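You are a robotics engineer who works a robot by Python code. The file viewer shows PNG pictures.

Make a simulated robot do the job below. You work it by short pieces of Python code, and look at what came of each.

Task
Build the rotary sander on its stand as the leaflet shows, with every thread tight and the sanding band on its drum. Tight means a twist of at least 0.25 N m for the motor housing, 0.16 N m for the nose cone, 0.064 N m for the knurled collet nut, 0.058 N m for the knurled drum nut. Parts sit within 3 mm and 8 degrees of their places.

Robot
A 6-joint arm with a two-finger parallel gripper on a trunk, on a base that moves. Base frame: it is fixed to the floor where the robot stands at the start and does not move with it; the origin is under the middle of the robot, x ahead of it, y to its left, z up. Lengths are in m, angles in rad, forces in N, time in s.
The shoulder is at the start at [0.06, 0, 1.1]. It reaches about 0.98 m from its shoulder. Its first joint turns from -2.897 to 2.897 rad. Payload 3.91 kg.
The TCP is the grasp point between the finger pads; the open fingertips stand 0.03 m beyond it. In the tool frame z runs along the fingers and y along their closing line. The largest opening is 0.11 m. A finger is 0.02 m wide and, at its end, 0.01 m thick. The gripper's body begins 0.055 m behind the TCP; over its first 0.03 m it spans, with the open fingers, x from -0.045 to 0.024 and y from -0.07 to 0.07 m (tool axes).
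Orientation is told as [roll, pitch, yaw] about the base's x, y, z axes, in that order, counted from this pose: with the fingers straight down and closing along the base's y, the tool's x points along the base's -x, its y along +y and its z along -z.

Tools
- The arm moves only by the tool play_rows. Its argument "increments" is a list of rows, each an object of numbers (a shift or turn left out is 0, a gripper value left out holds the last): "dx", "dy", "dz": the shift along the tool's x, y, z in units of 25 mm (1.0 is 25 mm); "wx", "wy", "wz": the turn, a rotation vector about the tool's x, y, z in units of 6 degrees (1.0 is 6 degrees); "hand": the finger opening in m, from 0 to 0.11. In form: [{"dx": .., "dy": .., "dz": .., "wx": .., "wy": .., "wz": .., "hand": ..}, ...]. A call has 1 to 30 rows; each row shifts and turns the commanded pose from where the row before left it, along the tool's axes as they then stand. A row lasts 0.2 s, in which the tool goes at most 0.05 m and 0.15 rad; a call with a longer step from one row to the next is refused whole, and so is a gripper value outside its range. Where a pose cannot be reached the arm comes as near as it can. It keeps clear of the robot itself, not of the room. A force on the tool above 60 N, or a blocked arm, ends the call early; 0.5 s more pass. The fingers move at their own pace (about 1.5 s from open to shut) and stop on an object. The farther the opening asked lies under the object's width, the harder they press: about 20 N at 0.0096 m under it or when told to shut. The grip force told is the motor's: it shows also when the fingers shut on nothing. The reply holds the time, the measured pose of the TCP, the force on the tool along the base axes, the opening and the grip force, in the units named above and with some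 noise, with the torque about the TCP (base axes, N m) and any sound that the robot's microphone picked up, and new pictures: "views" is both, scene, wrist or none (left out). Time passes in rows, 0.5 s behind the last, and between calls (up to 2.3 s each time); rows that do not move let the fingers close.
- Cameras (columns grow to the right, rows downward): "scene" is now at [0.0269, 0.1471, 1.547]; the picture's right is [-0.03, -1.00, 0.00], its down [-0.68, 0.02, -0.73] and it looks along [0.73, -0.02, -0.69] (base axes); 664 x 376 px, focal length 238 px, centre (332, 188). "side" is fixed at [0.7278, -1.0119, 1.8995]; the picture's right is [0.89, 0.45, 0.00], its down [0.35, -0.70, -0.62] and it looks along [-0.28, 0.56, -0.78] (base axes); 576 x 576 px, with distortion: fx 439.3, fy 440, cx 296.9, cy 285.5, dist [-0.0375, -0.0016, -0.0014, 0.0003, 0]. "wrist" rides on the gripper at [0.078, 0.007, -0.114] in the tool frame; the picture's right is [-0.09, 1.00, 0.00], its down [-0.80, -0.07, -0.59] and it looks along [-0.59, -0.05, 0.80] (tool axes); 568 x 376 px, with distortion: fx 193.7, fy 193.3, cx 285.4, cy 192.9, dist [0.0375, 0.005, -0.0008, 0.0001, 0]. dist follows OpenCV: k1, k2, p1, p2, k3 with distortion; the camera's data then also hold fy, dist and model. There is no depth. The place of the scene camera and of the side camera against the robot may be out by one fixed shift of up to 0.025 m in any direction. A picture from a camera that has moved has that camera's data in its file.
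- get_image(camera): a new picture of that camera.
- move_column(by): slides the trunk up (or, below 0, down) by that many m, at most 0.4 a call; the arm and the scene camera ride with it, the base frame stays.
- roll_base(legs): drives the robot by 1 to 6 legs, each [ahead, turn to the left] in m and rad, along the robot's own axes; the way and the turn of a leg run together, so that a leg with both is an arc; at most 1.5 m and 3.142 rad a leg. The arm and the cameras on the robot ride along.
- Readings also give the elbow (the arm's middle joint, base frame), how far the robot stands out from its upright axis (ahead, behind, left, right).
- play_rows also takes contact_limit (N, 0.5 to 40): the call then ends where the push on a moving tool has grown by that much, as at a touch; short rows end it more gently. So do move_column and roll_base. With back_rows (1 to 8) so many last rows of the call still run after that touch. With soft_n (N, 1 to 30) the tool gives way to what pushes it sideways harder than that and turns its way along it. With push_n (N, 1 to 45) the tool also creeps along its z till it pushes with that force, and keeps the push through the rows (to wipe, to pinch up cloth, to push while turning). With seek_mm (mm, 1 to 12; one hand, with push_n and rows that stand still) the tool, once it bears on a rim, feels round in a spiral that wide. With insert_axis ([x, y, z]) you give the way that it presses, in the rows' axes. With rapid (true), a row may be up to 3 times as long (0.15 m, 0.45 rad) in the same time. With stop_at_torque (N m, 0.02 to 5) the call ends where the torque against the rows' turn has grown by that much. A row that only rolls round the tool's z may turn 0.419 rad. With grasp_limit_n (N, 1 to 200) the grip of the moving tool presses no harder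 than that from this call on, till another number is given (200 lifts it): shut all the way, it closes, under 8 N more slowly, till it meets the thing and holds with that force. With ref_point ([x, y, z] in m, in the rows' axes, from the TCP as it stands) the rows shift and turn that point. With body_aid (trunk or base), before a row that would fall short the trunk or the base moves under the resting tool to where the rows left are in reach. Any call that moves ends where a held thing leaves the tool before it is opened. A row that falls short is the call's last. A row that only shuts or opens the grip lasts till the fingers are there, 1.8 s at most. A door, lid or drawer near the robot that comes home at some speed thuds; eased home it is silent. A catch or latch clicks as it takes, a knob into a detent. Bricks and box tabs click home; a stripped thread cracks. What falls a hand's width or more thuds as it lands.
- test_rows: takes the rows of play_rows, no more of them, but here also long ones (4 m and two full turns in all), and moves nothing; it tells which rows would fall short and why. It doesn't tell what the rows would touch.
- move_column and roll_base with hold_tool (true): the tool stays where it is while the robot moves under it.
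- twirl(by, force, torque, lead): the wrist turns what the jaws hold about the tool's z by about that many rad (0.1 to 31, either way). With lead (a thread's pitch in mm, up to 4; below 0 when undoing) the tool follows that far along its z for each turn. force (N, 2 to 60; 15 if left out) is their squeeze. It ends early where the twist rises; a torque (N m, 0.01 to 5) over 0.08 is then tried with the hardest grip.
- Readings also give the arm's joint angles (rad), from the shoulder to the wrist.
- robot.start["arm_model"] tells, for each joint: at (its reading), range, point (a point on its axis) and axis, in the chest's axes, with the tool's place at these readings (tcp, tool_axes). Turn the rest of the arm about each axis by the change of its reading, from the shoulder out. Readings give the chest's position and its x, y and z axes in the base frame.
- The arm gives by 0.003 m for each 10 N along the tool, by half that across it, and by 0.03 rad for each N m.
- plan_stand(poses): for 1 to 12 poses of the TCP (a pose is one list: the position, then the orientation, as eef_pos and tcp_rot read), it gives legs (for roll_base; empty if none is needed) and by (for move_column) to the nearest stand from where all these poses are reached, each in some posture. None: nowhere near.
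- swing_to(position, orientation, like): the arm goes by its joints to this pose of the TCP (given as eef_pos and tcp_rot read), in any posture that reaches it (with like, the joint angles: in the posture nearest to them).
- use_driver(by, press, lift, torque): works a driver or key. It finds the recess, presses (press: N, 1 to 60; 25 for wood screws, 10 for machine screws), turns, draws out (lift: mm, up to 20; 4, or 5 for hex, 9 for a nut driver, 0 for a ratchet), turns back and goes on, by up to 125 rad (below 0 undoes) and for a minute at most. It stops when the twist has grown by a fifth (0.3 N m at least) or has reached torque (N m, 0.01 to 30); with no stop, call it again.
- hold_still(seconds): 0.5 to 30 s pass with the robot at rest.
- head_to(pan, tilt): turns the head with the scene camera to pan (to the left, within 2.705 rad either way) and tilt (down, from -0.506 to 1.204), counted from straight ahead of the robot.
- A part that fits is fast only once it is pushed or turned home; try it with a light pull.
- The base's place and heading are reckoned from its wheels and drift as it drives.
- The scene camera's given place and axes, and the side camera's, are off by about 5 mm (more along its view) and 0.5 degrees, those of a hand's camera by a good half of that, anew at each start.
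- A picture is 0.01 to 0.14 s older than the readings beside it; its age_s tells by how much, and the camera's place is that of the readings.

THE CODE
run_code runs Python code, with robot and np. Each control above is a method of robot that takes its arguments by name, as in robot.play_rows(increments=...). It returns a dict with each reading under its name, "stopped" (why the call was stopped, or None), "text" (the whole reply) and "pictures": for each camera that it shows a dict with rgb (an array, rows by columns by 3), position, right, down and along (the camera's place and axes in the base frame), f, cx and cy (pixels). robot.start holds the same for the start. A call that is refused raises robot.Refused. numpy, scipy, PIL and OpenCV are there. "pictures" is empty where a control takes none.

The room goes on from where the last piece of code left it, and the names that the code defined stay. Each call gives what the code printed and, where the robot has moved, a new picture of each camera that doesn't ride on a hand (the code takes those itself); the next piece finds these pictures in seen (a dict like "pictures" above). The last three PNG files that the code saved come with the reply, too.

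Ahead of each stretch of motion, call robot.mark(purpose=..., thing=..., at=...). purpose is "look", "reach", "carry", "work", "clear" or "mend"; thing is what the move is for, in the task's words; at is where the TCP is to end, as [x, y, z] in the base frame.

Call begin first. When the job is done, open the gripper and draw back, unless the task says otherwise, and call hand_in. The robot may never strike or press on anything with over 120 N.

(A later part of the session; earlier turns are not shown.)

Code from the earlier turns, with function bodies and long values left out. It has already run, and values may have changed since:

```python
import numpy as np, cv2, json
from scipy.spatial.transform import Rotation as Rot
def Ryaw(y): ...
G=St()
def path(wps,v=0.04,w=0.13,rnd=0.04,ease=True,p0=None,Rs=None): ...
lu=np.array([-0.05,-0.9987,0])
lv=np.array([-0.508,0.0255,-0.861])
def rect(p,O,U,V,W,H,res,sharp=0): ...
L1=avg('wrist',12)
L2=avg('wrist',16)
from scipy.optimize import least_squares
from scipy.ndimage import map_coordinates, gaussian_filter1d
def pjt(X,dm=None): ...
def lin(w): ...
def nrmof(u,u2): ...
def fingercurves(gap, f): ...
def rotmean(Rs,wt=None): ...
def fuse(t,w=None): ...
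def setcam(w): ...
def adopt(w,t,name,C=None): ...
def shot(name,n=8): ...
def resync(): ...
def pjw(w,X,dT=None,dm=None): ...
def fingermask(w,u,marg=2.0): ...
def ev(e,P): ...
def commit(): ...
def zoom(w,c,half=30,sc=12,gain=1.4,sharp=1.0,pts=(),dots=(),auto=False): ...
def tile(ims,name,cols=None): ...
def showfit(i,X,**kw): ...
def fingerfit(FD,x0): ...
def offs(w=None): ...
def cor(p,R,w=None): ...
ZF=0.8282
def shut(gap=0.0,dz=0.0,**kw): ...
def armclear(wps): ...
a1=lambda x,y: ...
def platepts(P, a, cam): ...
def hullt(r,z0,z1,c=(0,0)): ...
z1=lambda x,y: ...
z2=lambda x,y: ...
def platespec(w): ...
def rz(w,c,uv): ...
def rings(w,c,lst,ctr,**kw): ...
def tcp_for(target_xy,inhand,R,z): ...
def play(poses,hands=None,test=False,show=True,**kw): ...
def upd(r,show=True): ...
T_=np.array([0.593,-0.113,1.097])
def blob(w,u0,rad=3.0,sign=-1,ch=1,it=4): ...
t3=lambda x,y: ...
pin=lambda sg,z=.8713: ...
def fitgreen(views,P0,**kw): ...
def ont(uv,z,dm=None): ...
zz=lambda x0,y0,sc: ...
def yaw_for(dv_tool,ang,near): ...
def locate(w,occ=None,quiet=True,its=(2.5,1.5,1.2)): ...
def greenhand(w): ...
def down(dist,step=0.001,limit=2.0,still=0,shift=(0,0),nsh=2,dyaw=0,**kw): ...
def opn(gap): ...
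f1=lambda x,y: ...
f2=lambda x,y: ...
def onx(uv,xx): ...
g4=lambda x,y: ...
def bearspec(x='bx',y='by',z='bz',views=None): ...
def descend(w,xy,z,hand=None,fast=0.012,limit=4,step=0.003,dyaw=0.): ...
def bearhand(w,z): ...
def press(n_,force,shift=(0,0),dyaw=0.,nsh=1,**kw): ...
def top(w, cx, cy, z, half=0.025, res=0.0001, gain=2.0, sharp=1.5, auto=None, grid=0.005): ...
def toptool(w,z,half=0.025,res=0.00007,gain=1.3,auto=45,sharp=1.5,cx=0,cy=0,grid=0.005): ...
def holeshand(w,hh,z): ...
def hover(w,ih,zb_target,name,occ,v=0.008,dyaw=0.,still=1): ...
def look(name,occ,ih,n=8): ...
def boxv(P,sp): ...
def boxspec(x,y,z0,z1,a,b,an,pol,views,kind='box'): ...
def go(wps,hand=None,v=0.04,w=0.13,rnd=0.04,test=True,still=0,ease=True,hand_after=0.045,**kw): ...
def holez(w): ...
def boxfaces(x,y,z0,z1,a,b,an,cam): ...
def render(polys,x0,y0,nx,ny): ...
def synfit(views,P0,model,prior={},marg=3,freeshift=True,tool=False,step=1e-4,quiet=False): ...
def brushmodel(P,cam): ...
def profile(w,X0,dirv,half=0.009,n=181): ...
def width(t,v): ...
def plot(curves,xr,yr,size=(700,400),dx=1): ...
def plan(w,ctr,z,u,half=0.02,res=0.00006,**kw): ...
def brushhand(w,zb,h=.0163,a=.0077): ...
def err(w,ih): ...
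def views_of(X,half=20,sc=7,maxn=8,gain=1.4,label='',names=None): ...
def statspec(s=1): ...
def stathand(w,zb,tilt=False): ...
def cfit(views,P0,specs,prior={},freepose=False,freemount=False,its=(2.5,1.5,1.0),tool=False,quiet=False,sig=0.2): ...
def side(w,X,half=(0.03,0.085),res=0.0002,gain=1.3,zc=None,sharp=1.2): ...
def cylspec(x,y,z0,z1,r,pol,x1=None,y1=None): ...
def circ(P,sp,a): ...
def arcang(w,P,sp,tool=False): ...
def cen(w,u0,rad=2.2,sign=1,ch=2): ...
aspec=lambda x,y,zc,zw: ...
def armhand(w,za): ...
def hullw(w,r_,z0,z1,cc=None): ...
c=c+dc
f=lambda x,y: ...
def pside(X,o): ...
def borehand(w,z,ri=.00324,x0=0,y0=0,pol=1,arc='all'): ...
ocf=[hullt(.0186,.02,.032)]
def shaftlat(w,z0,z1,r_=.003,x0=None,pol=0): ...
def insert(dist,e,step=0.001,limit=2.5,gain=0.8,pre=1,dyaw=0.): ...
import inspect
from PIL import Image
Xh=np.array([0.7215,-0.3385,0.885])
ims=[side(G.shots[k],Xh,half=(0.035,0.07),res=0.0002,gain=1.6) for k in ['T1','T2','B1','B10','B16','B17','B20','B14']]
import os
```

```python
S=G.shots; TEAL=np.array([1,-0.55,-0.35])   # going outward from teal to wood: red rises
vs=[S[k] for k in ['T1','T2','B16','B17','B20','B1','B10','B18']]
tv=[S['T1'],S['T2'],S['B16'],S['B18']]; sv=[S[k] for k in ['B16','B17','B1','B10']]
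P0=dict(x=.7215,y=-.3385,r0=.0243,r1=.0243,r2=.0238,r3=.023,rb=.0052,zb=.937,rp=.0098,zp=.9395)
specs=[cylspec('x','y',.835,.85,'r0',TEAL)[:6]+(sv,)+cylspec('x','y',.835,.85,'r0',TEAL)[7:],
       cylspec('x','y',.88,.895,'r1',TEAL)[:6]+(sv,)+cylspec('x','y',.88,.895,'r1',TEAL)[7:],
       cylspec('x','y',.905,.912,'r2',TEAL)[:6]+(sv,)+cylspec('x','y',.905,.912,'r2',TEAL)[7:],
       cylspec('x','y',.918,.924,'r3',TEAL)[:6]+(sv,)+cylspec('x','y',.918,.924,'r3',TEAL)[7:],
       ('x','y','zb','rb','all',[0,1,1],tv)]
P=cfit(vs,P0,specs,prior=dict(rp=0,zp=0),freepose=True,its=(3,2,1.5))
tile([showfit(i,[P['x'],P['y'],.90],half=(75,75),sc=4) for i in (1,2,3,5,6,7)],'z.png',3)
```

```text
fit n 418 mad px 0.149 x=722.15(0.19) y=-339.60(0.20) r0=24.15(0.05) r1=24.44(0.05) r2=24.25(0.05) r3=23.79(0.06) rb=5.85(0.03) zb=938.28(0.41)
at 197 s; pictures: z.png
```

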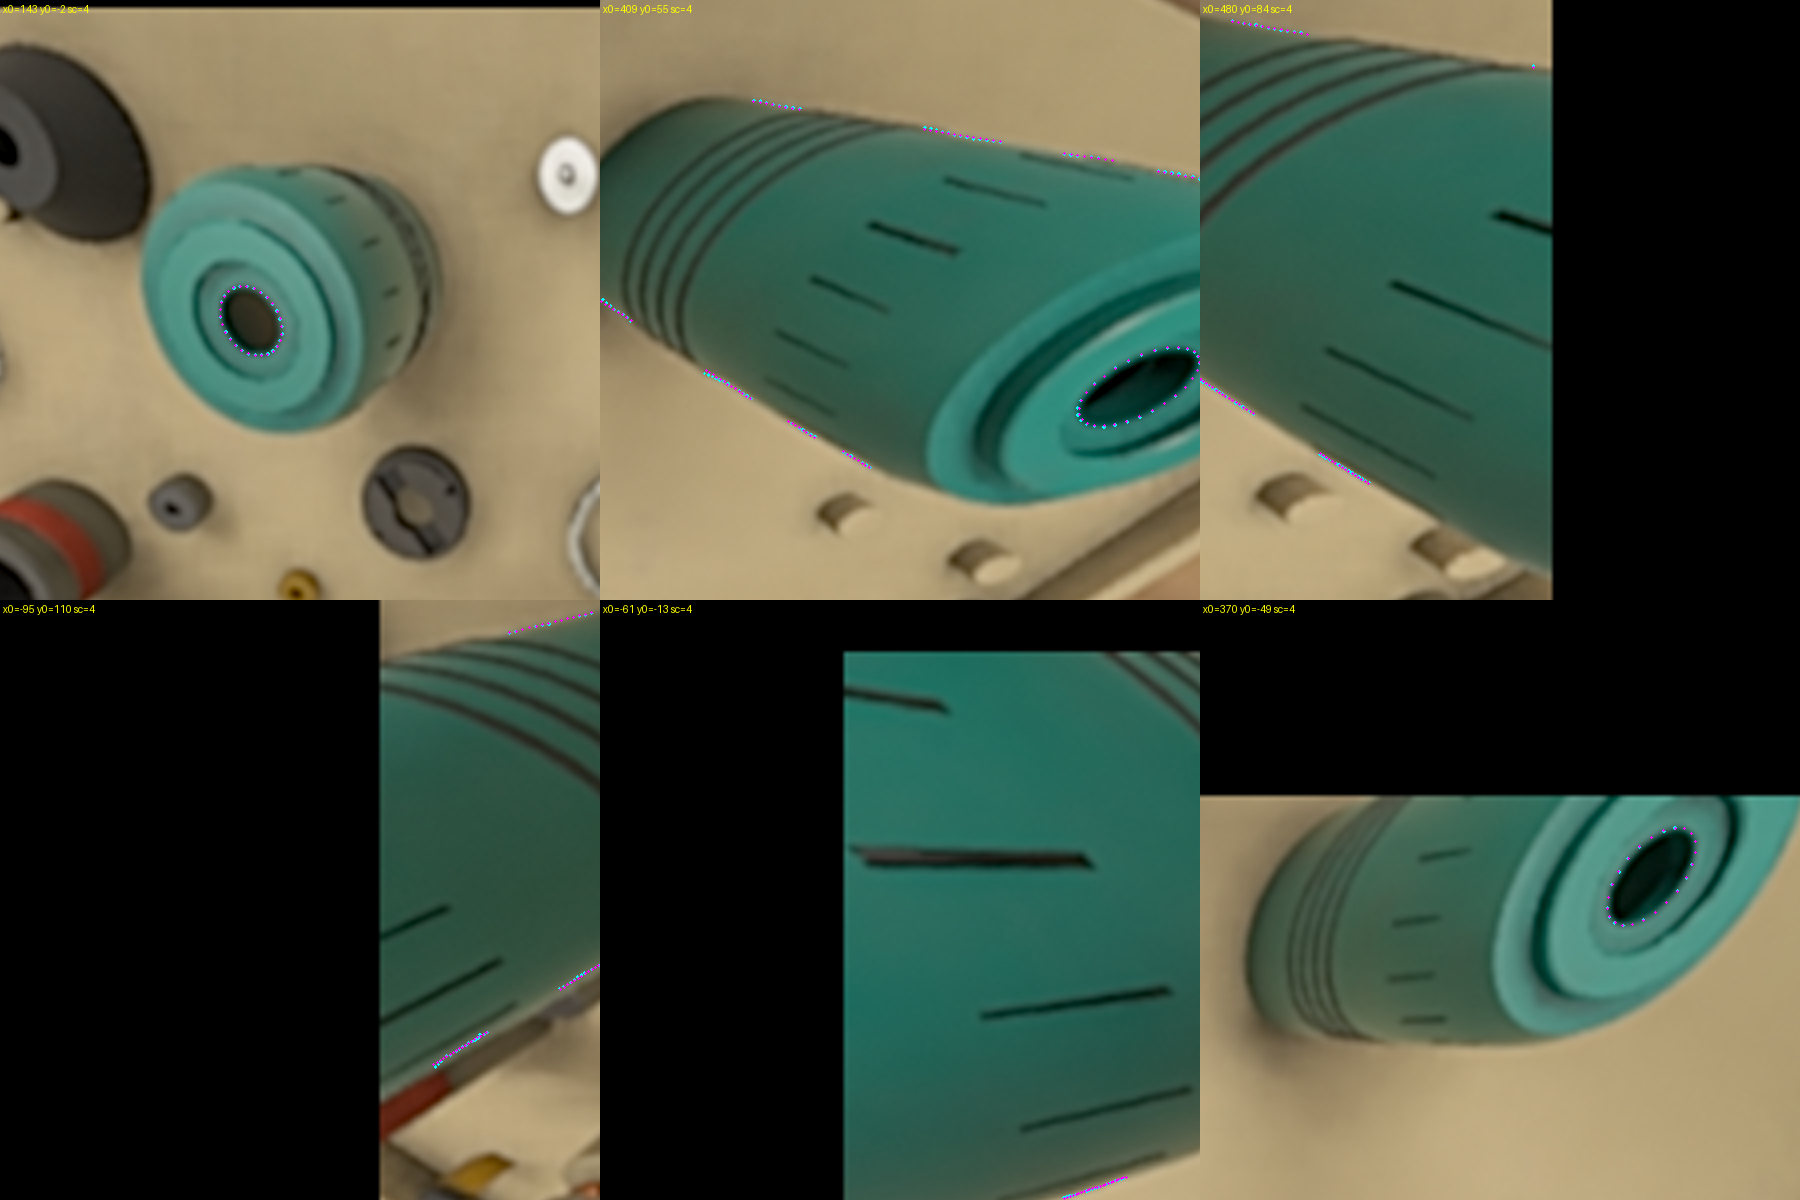

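```python
hx,hy=P['x'],P['y']; G.tgt=np.zeros(2)
robot.mark(purpose="clear", thing="fan", at=[0.552,0.209,1.06])
p=G.C[:3,3].copy(); R=G.C[:3,:3].copy()
play([(p+[0,0,0.0025],R),(p+[0,0,0.0025],R)],[None,0.048])
G.C[2,3]=fuse(G.r['text'])[0][2]-0.002
print(G.C[:3,3])
wps=[(np.array([p[0],p[1],1.065]),Ryaw(0.4)),(np.array([0.735,0.0,1.06]),Ryaw(0.4)),(np.array([hx+0.004,hy+0.03,1.02]),Ryaw(0.4)),(np.array([hx-0.0005,hy-0.0003,0.981]),Ryaw(0.4))]
print(armclear(wps))
```

```text
t 198.1 p [0.5513 0.2086 0.9779] rpy [-0.002, -0.004, 0.4] F [-0.1, 0.4, 0.1] T [0.0, 0.04, 0.0] gap 0.0479 grip 0.1 q6 0.464
   fused [0.5523 0.2086 0.9773] [-0.0003 -0.0035  0.3994]
[0.5511 0.2091 0.9753]
arm axis clear 0.152 camera/body clear 0.072
None
at 198 s; pictures: scene, side
```

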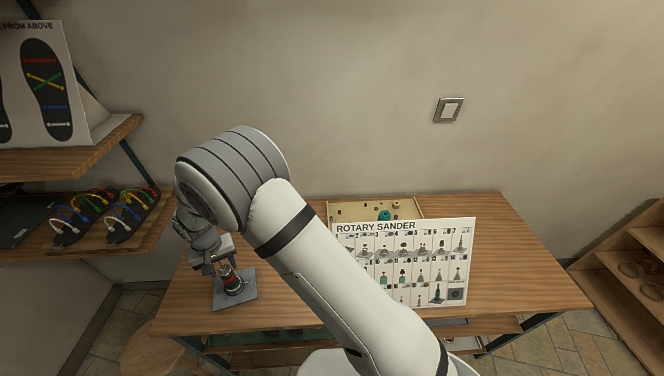

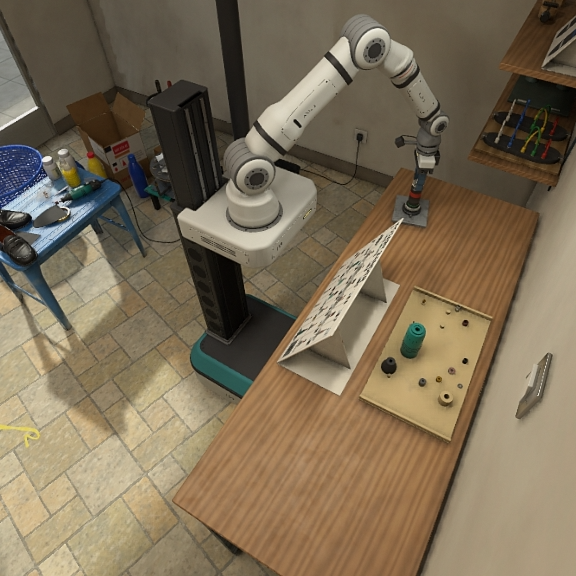

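```python
w=shot('A46',4)
robot.mark(purpose="reach", thing="motor housing", at=[hx,hy,0.938])
r=go(wps,hand=0.064,still=1)
w=shot('B22')
Image.fromarray(np.clip(w['rgb'],0,255).astype(np.uint8)).resize((1136,752),Image.LANCZOS).save('a.png')
tile([zoom(S['A45'],(288,160),45,6),zoom(S['A46'],(288,160),45,6)],'z.png',2)
```

```text
A46 pose [0.5522 0.2088 0.9769] [-0.0001 -0.0029  0.3995] minus cmd [ 1.0277 -0.3415  1.6419] [ 1.079  -2.7254 -0.5139]
t 202.6 p [ 0.7209 -0.3416  0.9821] rpy [0.0, -0.005, 0.4] F [-0.7, 0.7, 0.2] T [-0.01, 0.01, -0.01] gap 0.0642 grip 0.0 q6 -0.62
   fused [ 0.7216 -0.3416  0.9826] [ 0.0009 -0.0048  0.4005]
B22 pose [ 0.7215 -0.3413  0.9825] [ 0.0013 -0.0049  0.4004] minus cmd [-0.1024 -1.4335  1.4898] [ 3.1158 -4.0133  0.4037]
at 203 s; pictures: scene, side, a.png, z.png
```

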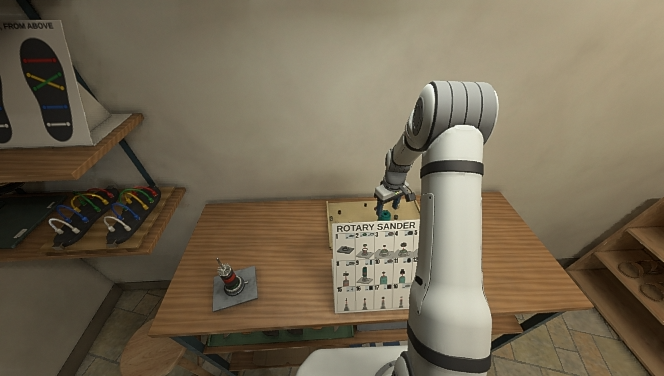

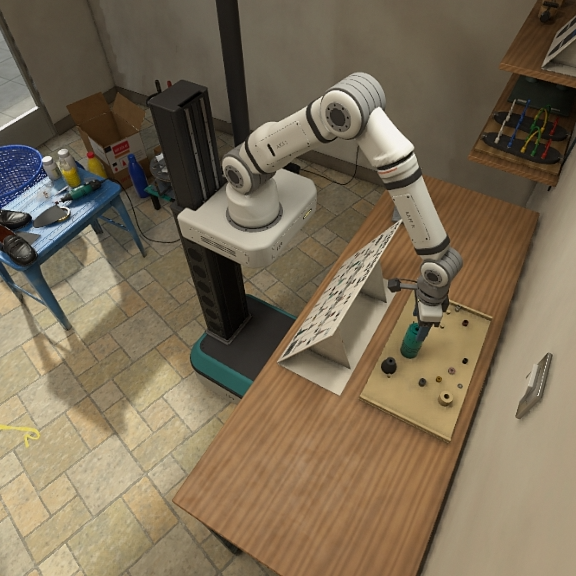

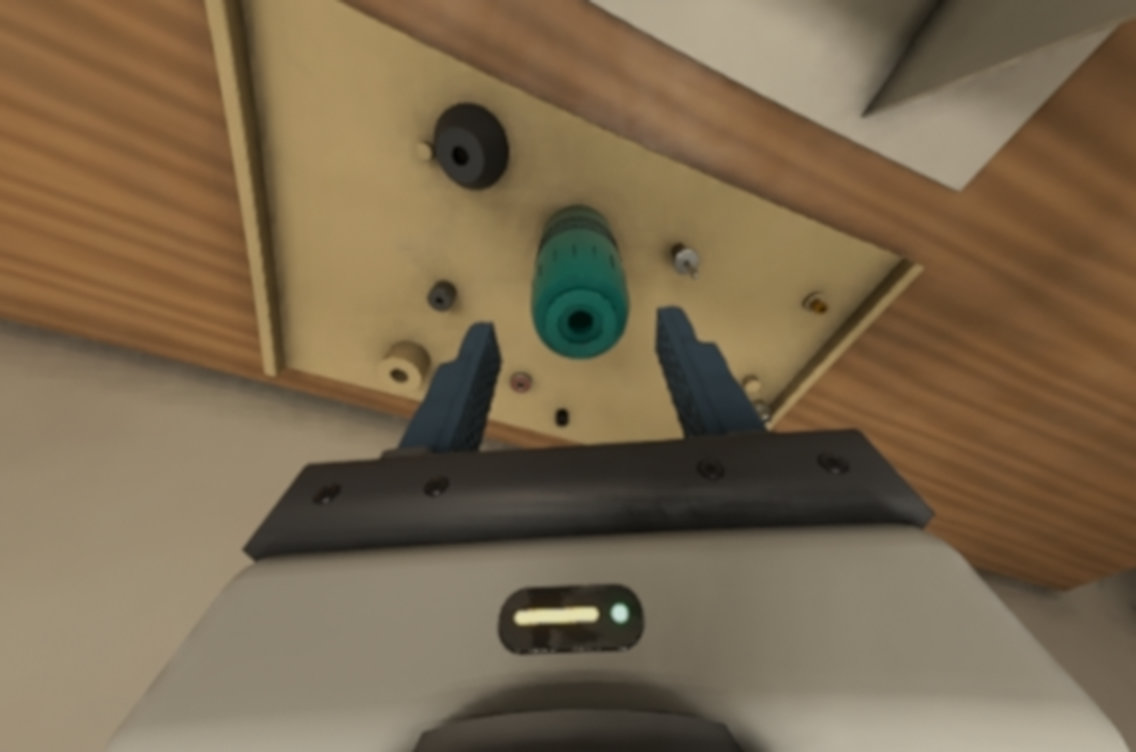

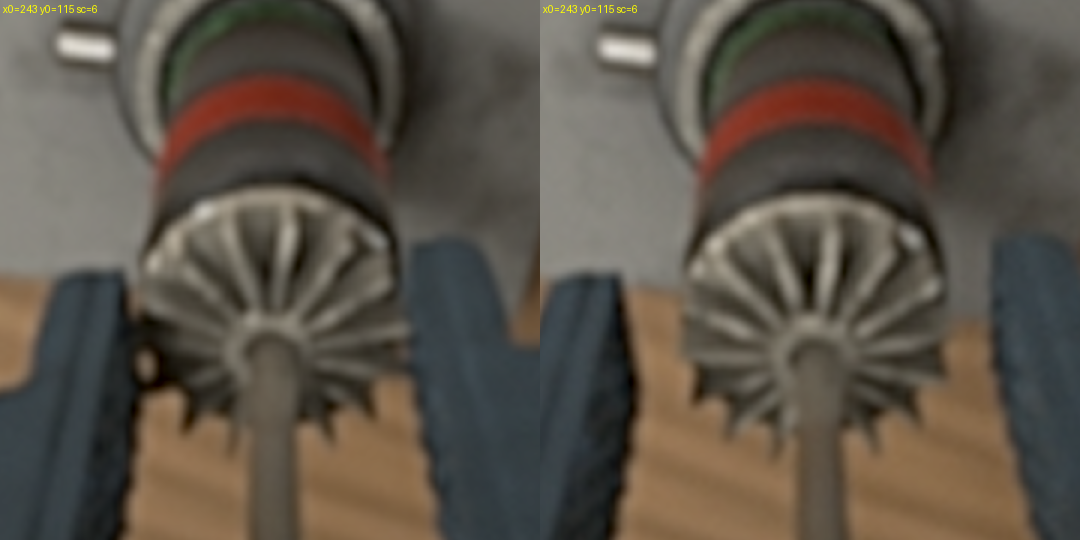

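```python
def vw(sp,views): return sp[:6]+(views,)+sp[7:]
w=S['B22']; vs2=vs+[w]; tv2=tv+[w]; sv2=sv+[w]
P0=dict(P); P0.update(rs=.0228,zs=.932)
specs=[vw(cylspec('x','y',.835,.85,'r0',TEAL),sv),vw(cylspec('x','y',.88,.895,'r1',TEAL),sv2),vw(cylspec('x','y',.905,.912,'r2',TEAL),sv2),vw(cylspec('x','y',.918,.924,'r3',TEAL),sv),
       ('x','y','zb','rb','all',[0,1,1],tv2),('x','y','zs','rs','far',TEAL,[S['T1'],S['T2'],w]),('x','y',ZF,'r0','near',TEAL,[w,S['B16'],S['B18']])]
P=cfit(vs2,P0,specs,prior=dict(rp=0,zp=0),freepose=True,its=(3,2,1.5))
print(G.fit['dT'][-1]*1e3)
tile([showfit(len(vs2)-1,[P['x'],P['y'],.90],half=(50,50),sc=9)],'z.png',1)
commit()
print(w['T'][0])
```

```text
fit n 657 mad px 0.134 x=722.10(0.17) y=-339.61(0.18) r0=24.21(0.05) r1=24.40(0.04) r2=24.20(0.04) r3=23.75(0.05) rb=5.81(0.02) zb=939.31(0.17) rs=21.01(0.14) zs=937.40(0.38)
[ 0.4726 -0.592   0.036   0.4247 -1.0518 -0.0071]
[ 0.722  -0.3419  0.9825]
at 203 s; pictures: z.png
```

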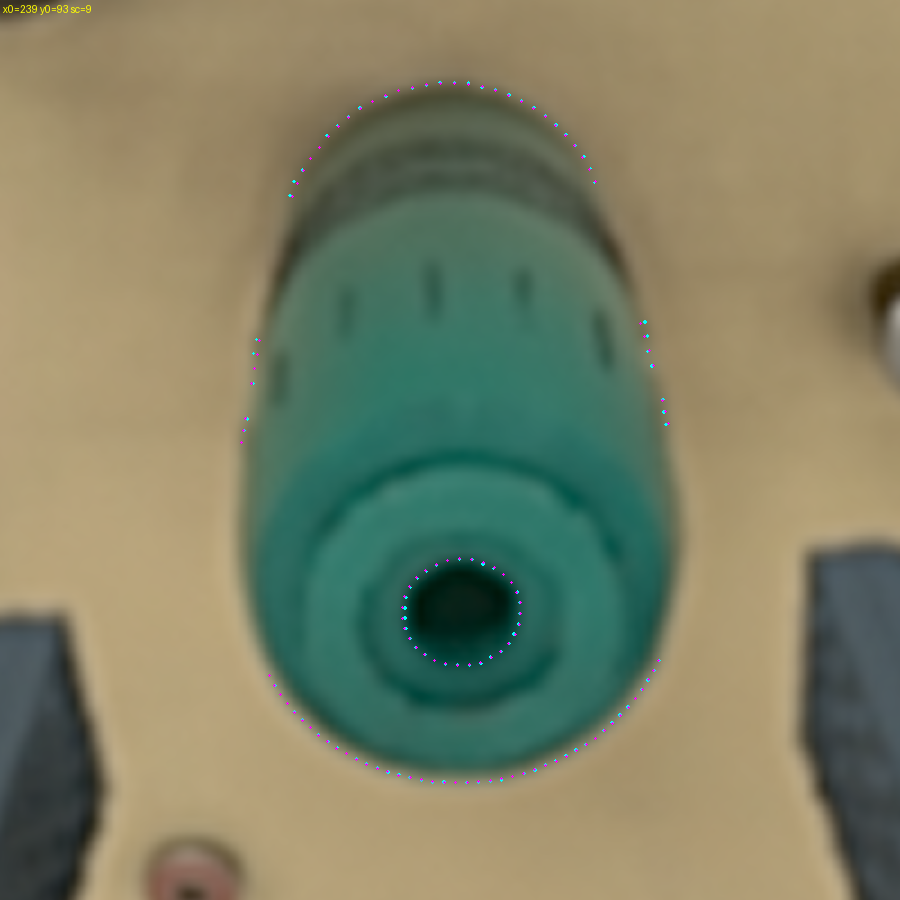

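```python
HP=dict(P)
r=descend(w,(P['x'],P['y']),0.936,step=0.005,limit=4)
w=shot('B23')
vs3=vs2+[w]
specs=[vw(cylspec('x','y',.835,.85,'r0',TEAL),sv),vw(cylspec('x','y',.88,.895,'r1',TEAL),sv2),vw(cylspec('x','y',.905,.912,'r2',TEAL),sv2),vw(cylspec('x','y',.918,.924,'r3',TEAL),sv),
       ('x','y','zb','rb','all',[0,1,1],tv2+[w]),('x','y','zs','rs','far',TEAL,[S['T1'],S['T2'],S['B22']]),('x','y',ZF,'r0','near',TEAL,[w,S['B22'],S['B16'],S['B18']])]
P=cfit(vs3,P,specs,prior=dict(rp=0,zp=0),freepose=True,its=(3,2,1.5))
print(G.fit['dT'][-1]*1e3)
tile([showfit(len(vs3)-1,[P['x'],P['y'],.915],half=(70,70),sc=7)],'z.png',1)
commit(); print(w['T'][0], 'in hand', w['T'][1].T@(np.array([P['x'],P['y'],.91])-w['T'][0])*1e3)
```

```text
t 205.0 p [ 0.7207 -0.3387  0.935 ] rpy [0.0, -0.004, 0.4] F [-1.0, -0.4, -0.2] T [-0.04, -0.02, 0.04] gap 0.0642 grip 0.0 q6 -0.613
   fused [ 0.7218 -0.339   0.9348] [ 0.0003 -0.0037  0.4001]
B23 pose [ 0.7217 -0.3387  0.9349] [ 0.0007 -0.0042  0.4001] minus cmd [-0.0144 -1.1376  0.4152] [ 2.2629 -3.5828  0.0957]
fit n 731 mad px 0.135 x=722.07(0.16) y=-339.59(0.17) r0=24.24(0.05) r1=24.40(0.04) r2=24.20(0.04) r3=23.75(0.05) rb=5.82(0.02) zb=939.25(0.16) rs=21.01(0.14) zs=937.36(0.38)
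[ 0.3248 -0.0807  0.0482  0.0217  0.0597  0.0017]
[ 0.722  -0.3388  0.9349] in hand [ 0.3852 -0.7447 24.9356]
at 205 s; pictures: scene, side, z.png
```

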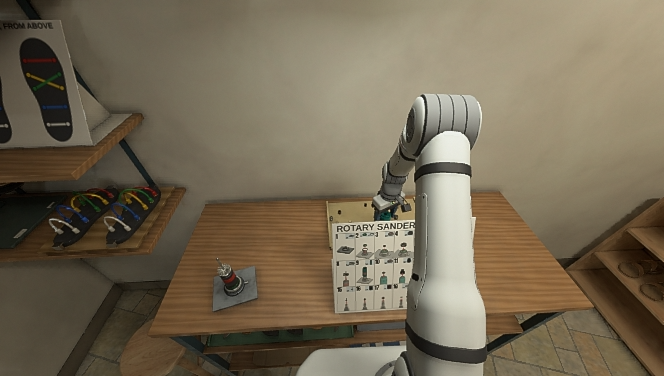

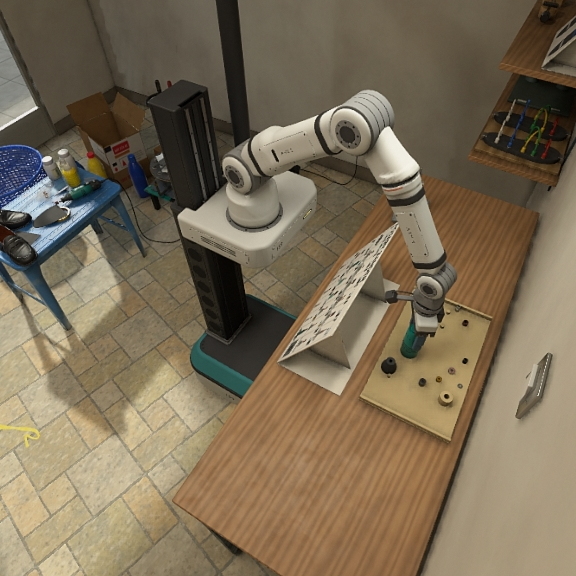

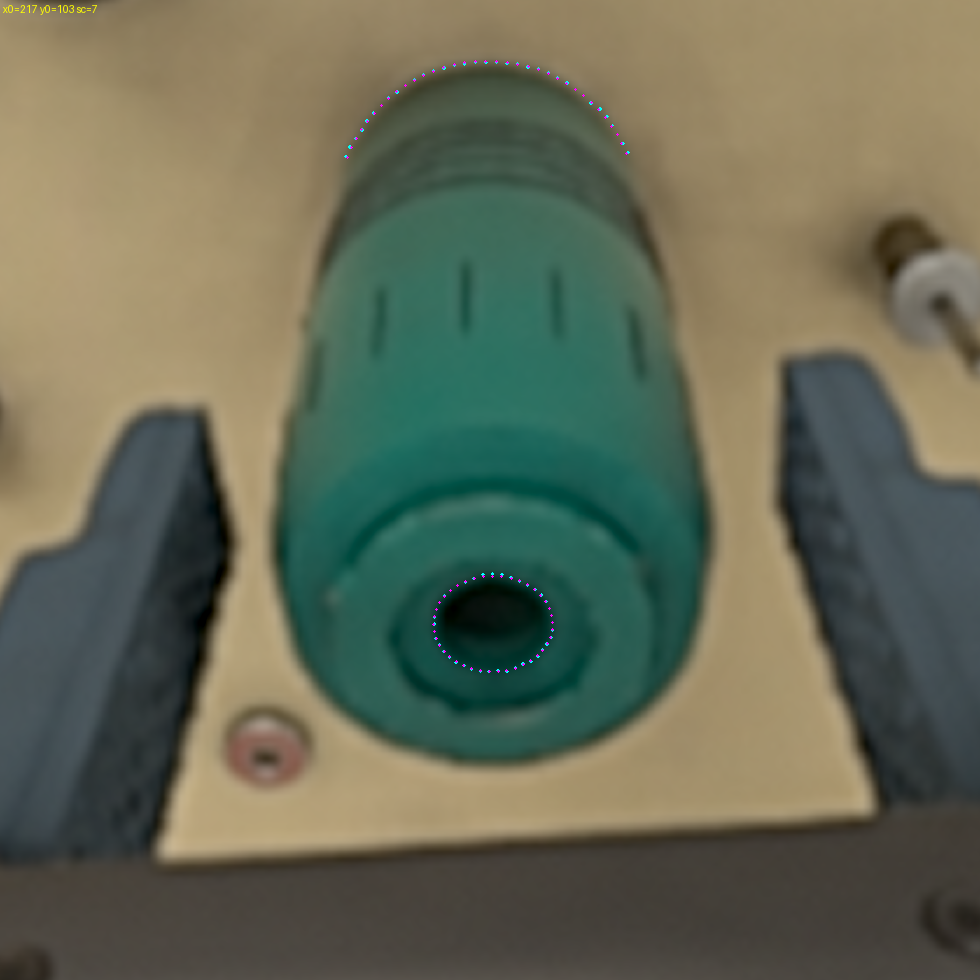

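```python
HP=dict(P)
sh=w['T'][1]@np.array([0.0002,-0.0007,0]); sh[2]=0.001
p=G.C[:3,3]+sh; R=G.C[:3,:3].copy()
r=play([(p,R),(p,R)],[0.056,0.0])
w=shot('B24')
def househand(w,zb=0.1075,quiet=False):
    P0=dict(x=0.,y=0.,x2=0.,y2=0.,zt=zb-(HP['zb']-ZF),zb=zb,rb=HP['rb'],r0=HP['r0'])
    Q=cfit([w],P0,[('x','y','zt','rb','all',[0,1,1]),('x2','y2','zb','r0','near',TEAL)],prior=dict(zt=0,zb=0,rb=0.0003,r0=0),tool=True,its=(3,2,1.5),quiet=quiet)
    return Q
zb_h=w['T'][0][2]-ZF; print(zb_h)
Q=househand(w,zb_h); Q0=househand(S['B23'],S['B23']['T'][0][2]-ZF); Q=househand(w,zb_h)
tile([showfit(0,[0,0,.025],half=(70,70),sc=7)],'z.png',1)
```

```text
t 206.2 p [ 0.7212 -0.3406  0.9363] rpy [0.0, -0.004, 0.4] F [0.6, 0.1, 0.6] T [0.02, 0.02, 0.0] gap 0.0464 grip 19.9 q6 -0.614
   fused [ 0.7222 -0.3399  0.9364] [ 0.0002 -0.0039  0.4007]
B24 pose [ 0.722  -0.3397  0.936 ] [ 0.0005 -0.0035  0.4007] minus cmd [ 0.1411 -1.3912  0.5137] [ 1.8554 -3.0172  0.7356]
0.10778791032665835
fit n 75 mad px 0.106 x=-0.15(0.06) y=0.12(0.06) x2=0.22(0.08) y2=-0.06(0.11) rb=5.78(0.04)
fit n 76 mad px 0.113 x=0.27(0.07) y=-0.72(0.06) x2=0.70(0.08) y2=-0.81(0.12) rb=5.83(0.04)
fit n 75 mad px 0.106 x=-0.15(0.06) y=0.12(0.06) x2=0.22(0.08) y2=-0.06(0.11) rb=5.78(0.04)
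at 206 s; pictures: scene, side, z.png
```

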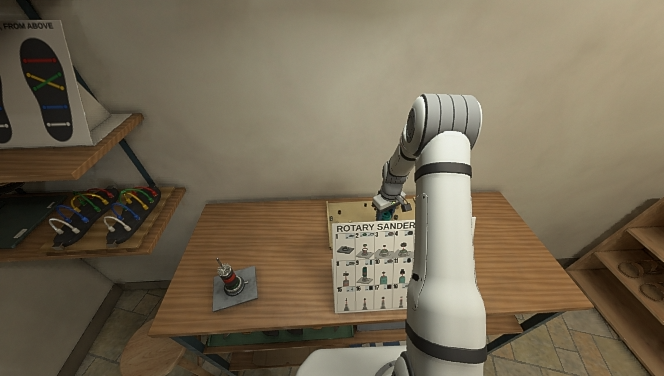

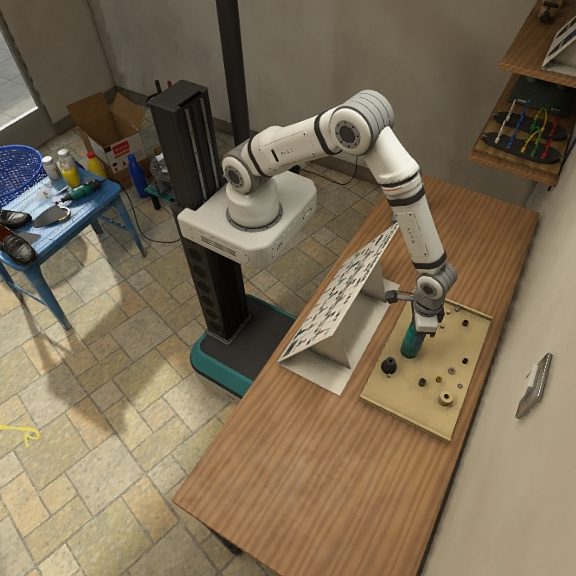

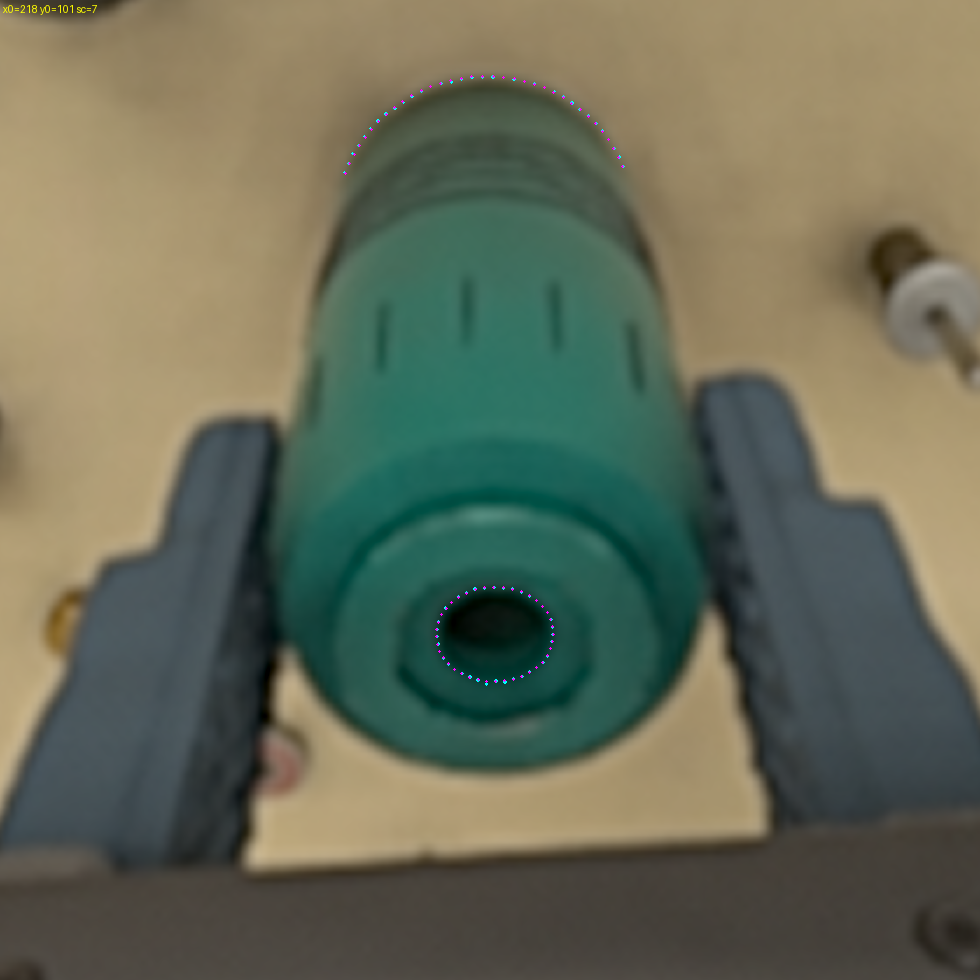

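```python
robot.mark(purpose="carry", thing="motor housing", at=[c[0],c[1],0.972])
p=G.C[:3,3].copy(); R=Ryaw(0.4); cc=c-np.array([0.0009,0.0])
wps=[(np.array([p[0],p[1],1.03]),R),(np.array([0.735,0.0,1.13]),R),(np.array([cc[0],cc[1],1.15]),R),(np.array([cc[0],cc[1],1.072]),R)]
armclear(wps)
ps=path(wps,0.04,0.13,0.025,True,G.C[:3,3],G.C[:3,:3])
for q,_ in ps[-8:]: print(q, np.linalg.norm(q[:2]-c), q[2]-zb_h)
r=go(wps,rnd=0.025,still=1)
w=shot('A47'); Q=househand(w,zb_h)
och=hullt(0.0255,-0.006,zb_h); locate(w,och); ih=[Q['x2']-0.0002,Q['y2'],zb_h]; print(err(w,ih))
tile([showfit(0,[c[0],c[1],.93],half=(90,70),sc=6)],'z.png',1)
```

```text
arm axis clear 0.151 camera/body clear 0.073
[0.6641 0.0811 1.1377] 0.1700168947730815 1.0299533451194804
[0.6389 0.1099 1.1405] 0.13180074271525624 1.0326993274059872
[0.6137 0.1386 1.1432] 0.09358491023550955 1.035445309692494
[0.5886 0.1674 1.146 ] 0.05537005904608186 1.0381912919790008
[0.5638 0.1958 1.1482] 0.017681191463376687 1.0403798177853143
[0.5519 0.2094 1.1293] 0.0007831641107972733 1.0214703162902863
[0.5517 0.2095 1.0912] 0.0009000000000000119 0.9833696247735271
[0.5517 0.2095 1.072 ] 0.0009000000000000119 0.9642120896733417
t 211.0 p [0.5499 0.2082 1.0729] rpy [0.0, -0.004, 0.4] F [0.3, 0.7, -0.6] T [-0.02, -0.01, 0.0] gap 0.0464 grip 20.0 q6 0.464
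   fused [0.551  0.2087 1.0729] [ 0.0009 -0.0039  0.4   ]
A47 pose [0.5509 0.2087 1.0729] [ 0.0013 -0.0035  0.4001] minus cmd [-0.8017 -0.7937  0.9103] [ 2.5712 -2.7615  0.0616]
fit n 61 mad px 0.184 x=-0.22(0.07) y=0.07(0.06) x2=-0.48(0.16) y2=-0.67(0.15) rb=5.77(0.05)
located n 136 dT [ 0.1438 -0.0352  0.6549 -0.0778 -0.3239  0.1962]
(array([-0.0003, -0.0009]), np.float64(0.9657800117506375))
at 211 s; pictures: scene, side, z.png
```

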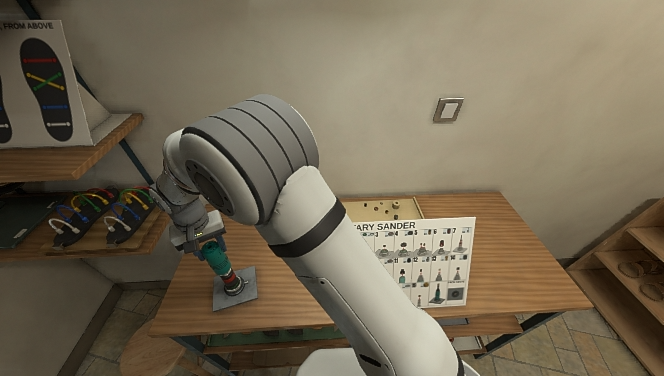

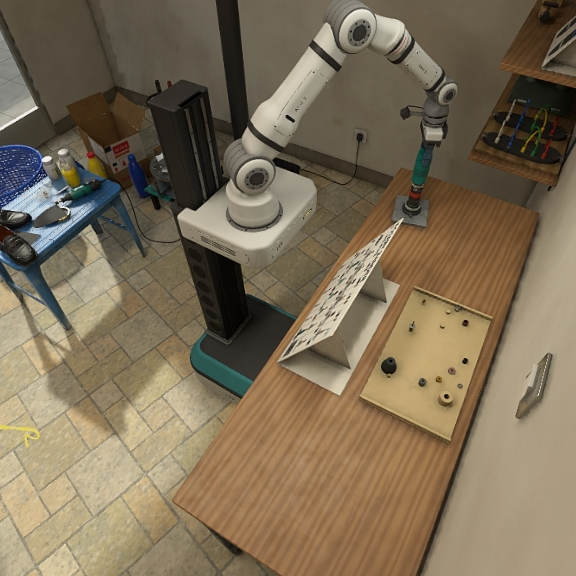

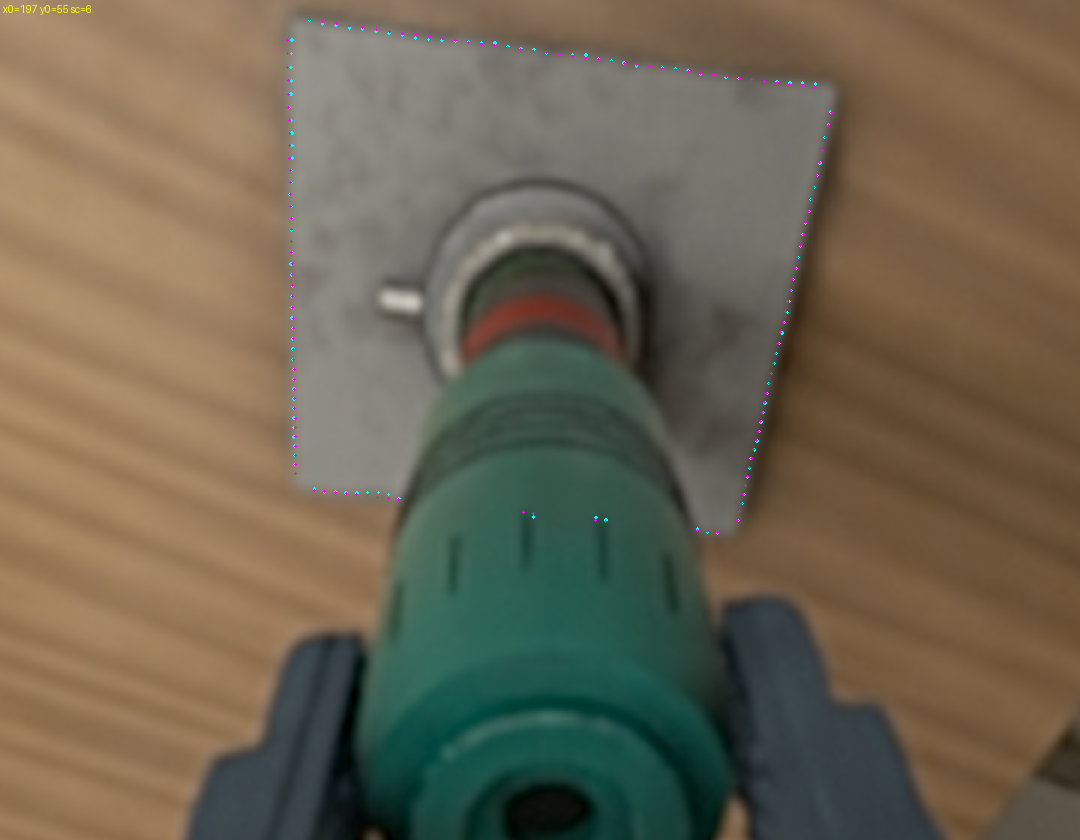

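```python
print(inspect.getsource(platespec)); print(type(ocf), len(ocf), np.array(ocf[0]).shape)
def shiftof(wa,wb,box):
    x0,y0,x1,y1=box
    def prep(w):
        g=np.log(w['rgbf'][...,1].astype(np.float32)+5); return g-cv2.GaussianBlur(g,(0,0),2.5)
    A=prep(wa);B=prep(wb); yy,xx=np.mgrid[y0:y1,x0:x1]; a=A[y0:y1,x0:x1].ravel()
    s_=least_squares(lambda q:q[2]*map_coordinates(B,[yy.ravel()+q[1],xx.ravel()+q[0]],order=3)-a,[0.01,0.01,1.],diff_step=None,x_scale=[1,1,1],jac='3-point')
    return s_.x.round(2)
u=pjt(np.array([[0.024,0,0.075],[0.024,0,0.03]])); print(u)
print('rings',shiftof(S['B24'],w,(276,118,300,134)),'slots',shiftof(S['B24'],w,(270,138,304,156)),'top',shiftof(S['B24'],w,(268,170,308,205)))
print(pjt(np.array([[0.024,0,0.075],[0.025,0,0.075],[0.024,0.001,0.075]])))
```

```text
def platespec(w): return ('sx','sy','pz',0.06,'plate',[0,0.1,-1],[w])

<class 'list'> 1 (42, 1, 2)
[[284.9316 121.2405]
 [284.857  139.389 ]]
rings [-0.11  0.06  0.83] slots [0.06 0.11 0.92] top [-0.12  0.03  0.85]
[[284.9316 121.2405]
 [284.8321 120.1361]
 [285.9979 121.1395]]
at 211 s; pictures: none, as the robot has not moved
```

```python
ih=[0.0,0.0,zb_h]; och=[hullt(0.0255,-0.006,zb_h)]; locate(w,och); e,zb=err(w,ih); print(e*1e3,zb)
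r=insert(0.075,e,step=0.003,limit=3.0,gain=0.8,pre=0)
w,e,zb=look('A48',och,ih)
tile([zoom(w,(288,140),(70,80),6)],'z.png',1)
```

```text
located n 127 dT [ 0.1366 -0.0354  0.582  -0.0863 -0.2305  0.1172]
[-1.2427 -0.5612] 0.9657052364919728
t 216.4 p [0.5531 0.2092 0.9978] rpy [0.0, -0.002, 0.4] F [-0.9, 0.2, -1.4] T [-0.02, 0.06, 0.01] gap 0.0464 grip 20.1 q6 0.461
   fused [0.5536 0.2095 0.9982] [ 0.0015 -0.0021  0.3993]
A48 pose [0.5535 0.2098 0.9981] [ 0.0017 -0.002   0.3991] minus cmd [ 0.7681 -0.1419  1.0995] [ 2.3351 -1.1516 -0.9301]
located n 122 dT [ 0.1225 -0.3114  0.7927 -0.4457 -0.131  -0.3996]
err [1.1231 0.1992] bottom z 0.8911
at 216 s; pictures: scene, side, z.png
```

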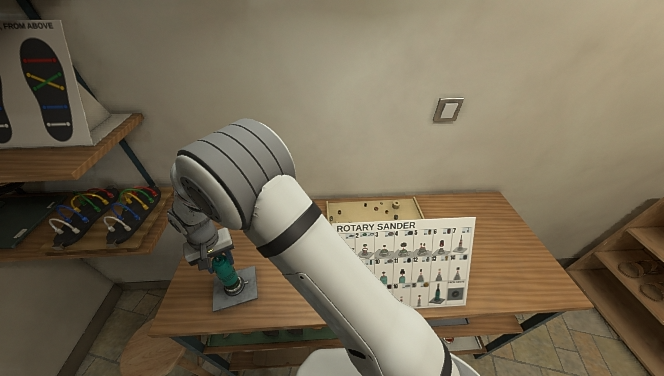

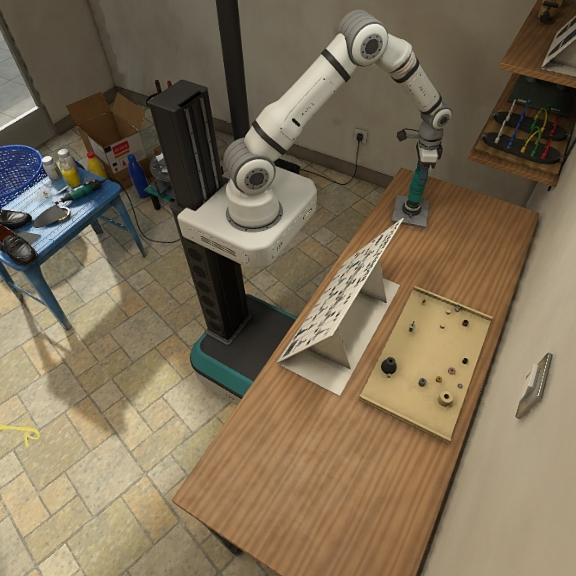

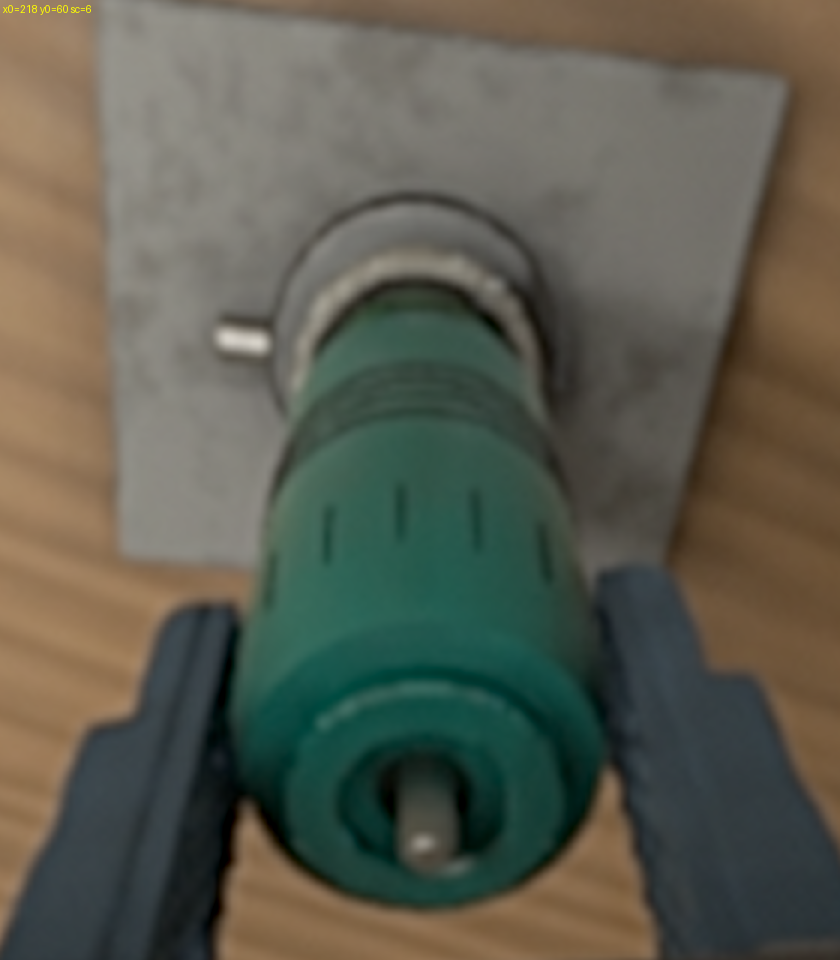

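```python
r=insert(0.020,e,step=0.003,limit=3.0,gain=0.8,pre=0)
if not r['stopped']:
    r=down(0.014,step=0.001,limit=3.0)
w,e,zb=look('A49',och,ih)
print('rings',shiftof(S['B24'],w,(276,118,300,134)),'slots',shiftof(S['B24'],w,(270,138,304,156)))
tile([zoom(w,(288,160),(70,80),6)],'z.png',1)
```

```text
t 218.3 p [0.5528 0.2104 0.9772] rpy [0.0, -0.004, 0.4] F [0.1, -0.2, -1.1] T [-0.03, 0.01, 0.02] gap 0.0464 grip 19.7 q6 0.463
   fused [0.5533 0.2099 0.9774] [ 0.0011 -0.0037  0.3996]
t 220.3 p [0.5516 0.2098 0.9704] rpy [0.0, -0.004, 0.4] F [-0.4, 2.8, -1.7] T [0.0, -0.02, 0.03] gap 0.0463 grip 19.1 q6 0.463
   >> stopped in row 8: the force on the tool changed by as much as was asked; the commanded pose now lies on the row's line, as far along as the tool got
   fused [0.5526 0.2096 0.9709] [ 0.0009 -0.0037  0.3996]
A49 pose [0.5524 0.2097 0.9707] [ 0.001  -0.0035  0.3992] minus cmd [ 0.5983 -0.1397  0.1927] [ 2.3236 -2.8566 -0.8191]
located n 114 dT [-0.2573 -0.2153 -0.1007 -0.2911  0.4656 -0.3907]
err [-0.2055  0.1534] bottom z 0.8628
rings [ 0.09 -0.12  0.92] slots [ 0.08 -0.14  0.91]
at 220 s; pictures: scene, side, z.png
```

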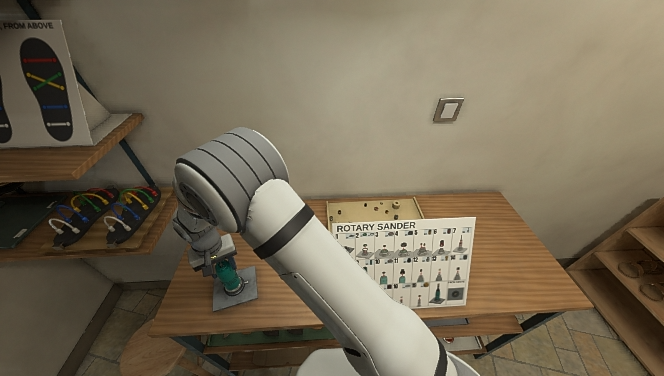

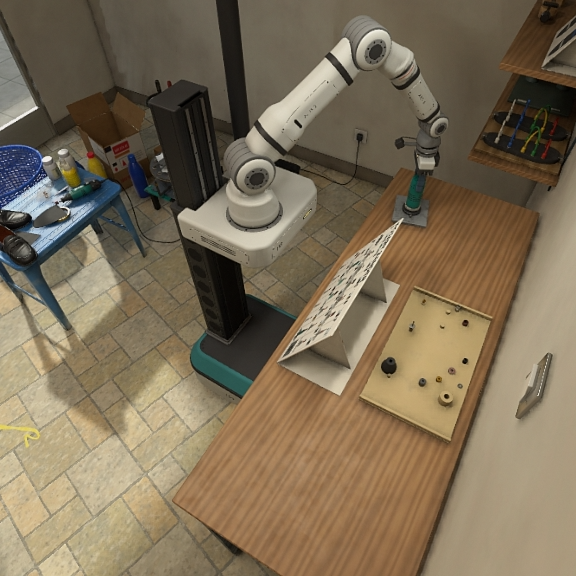

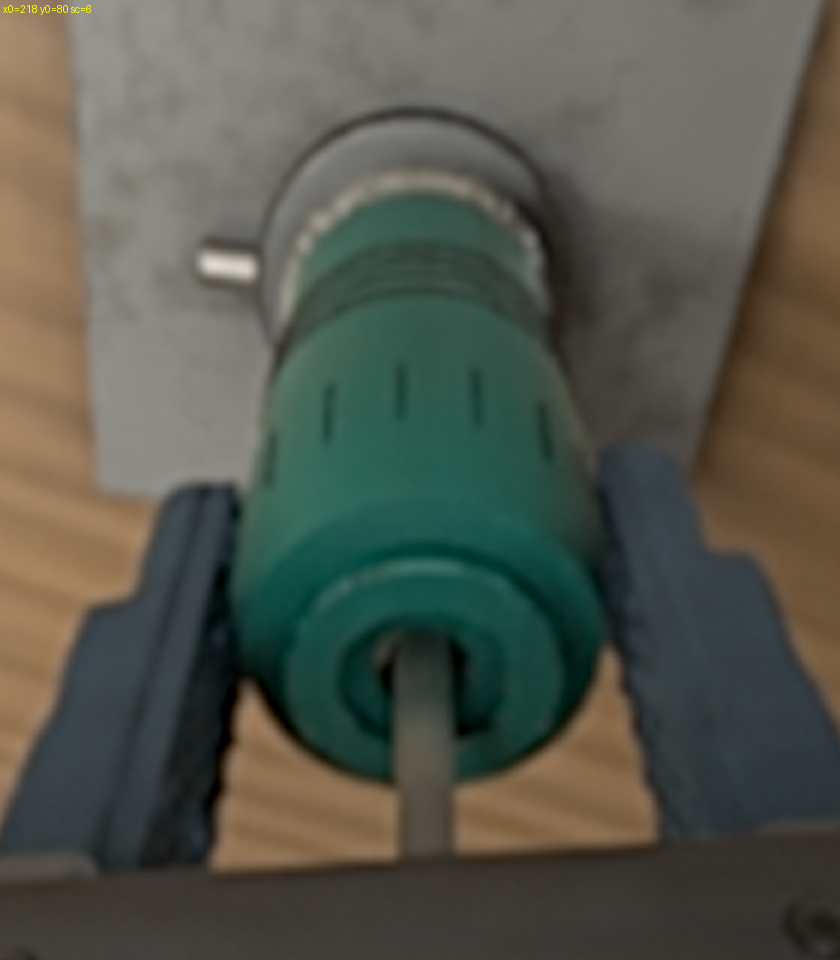

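```python
robot.mark(purpose="work", thing="motor housing", at=[c[0],c[1],0.966])
def turn(ang,step=0.3,lead=0.0,hand=None,**kw):
    n=int(np.ceil(abs(ang)/step)); p=G.C[:3,3].copy(); R=G.C[:3,:3].copy()
    ps=[(p-[0,0,lead*ang*(i+1)/n/2/np.pi],R@Rot.from_euler('z',ang*(i+1)/n).as_matrix()) for i in range(n)]
    return play(ps,[hand]*n,**kw)
r=turn(2.2,step=0.2,push_n=3,stop_at_torque=0.2)
w,e,zb=look('A50',och,ih)
print('rings',shiftof(S['B24'],w,(276,118,300,134)),'slots',shiftof(S['B24'],w,(270,138,304,156)))
tile([zoom(w,(288,150),(90,80),5)],'z.png',1)
```

```text
t 223.0 p [0.5517 0.2099 0.9691] rpy [-0.001, 0.0, -1.805] F [0.5, 2.8, 0.2] T [0.02, 0.01, 0.03] gap 0.0463 grip 19.6 q6 2.662
   fused [0.5527 0.2102 0.9698] [-0.0011  0.0017 -1.8037]
A50 pose [0.5528 0.2103 0.9699] [-0.0008  0.0014 -1.8034] minus cmd [0.9907 0.4846 0.3935] [ 1.5049  0.4199 -3.4057]
located n 111 dT [ 0.3285 -0.1723  0.8529 -0.0296  0.2073  0.9377]
err [0.4474 0.761 ] bottom z 0.8629
rings [0.04 0.08 0.74] slots [-0.02 -0.16  0.79]
at 223 s; pictures: scene, side, z.png
```

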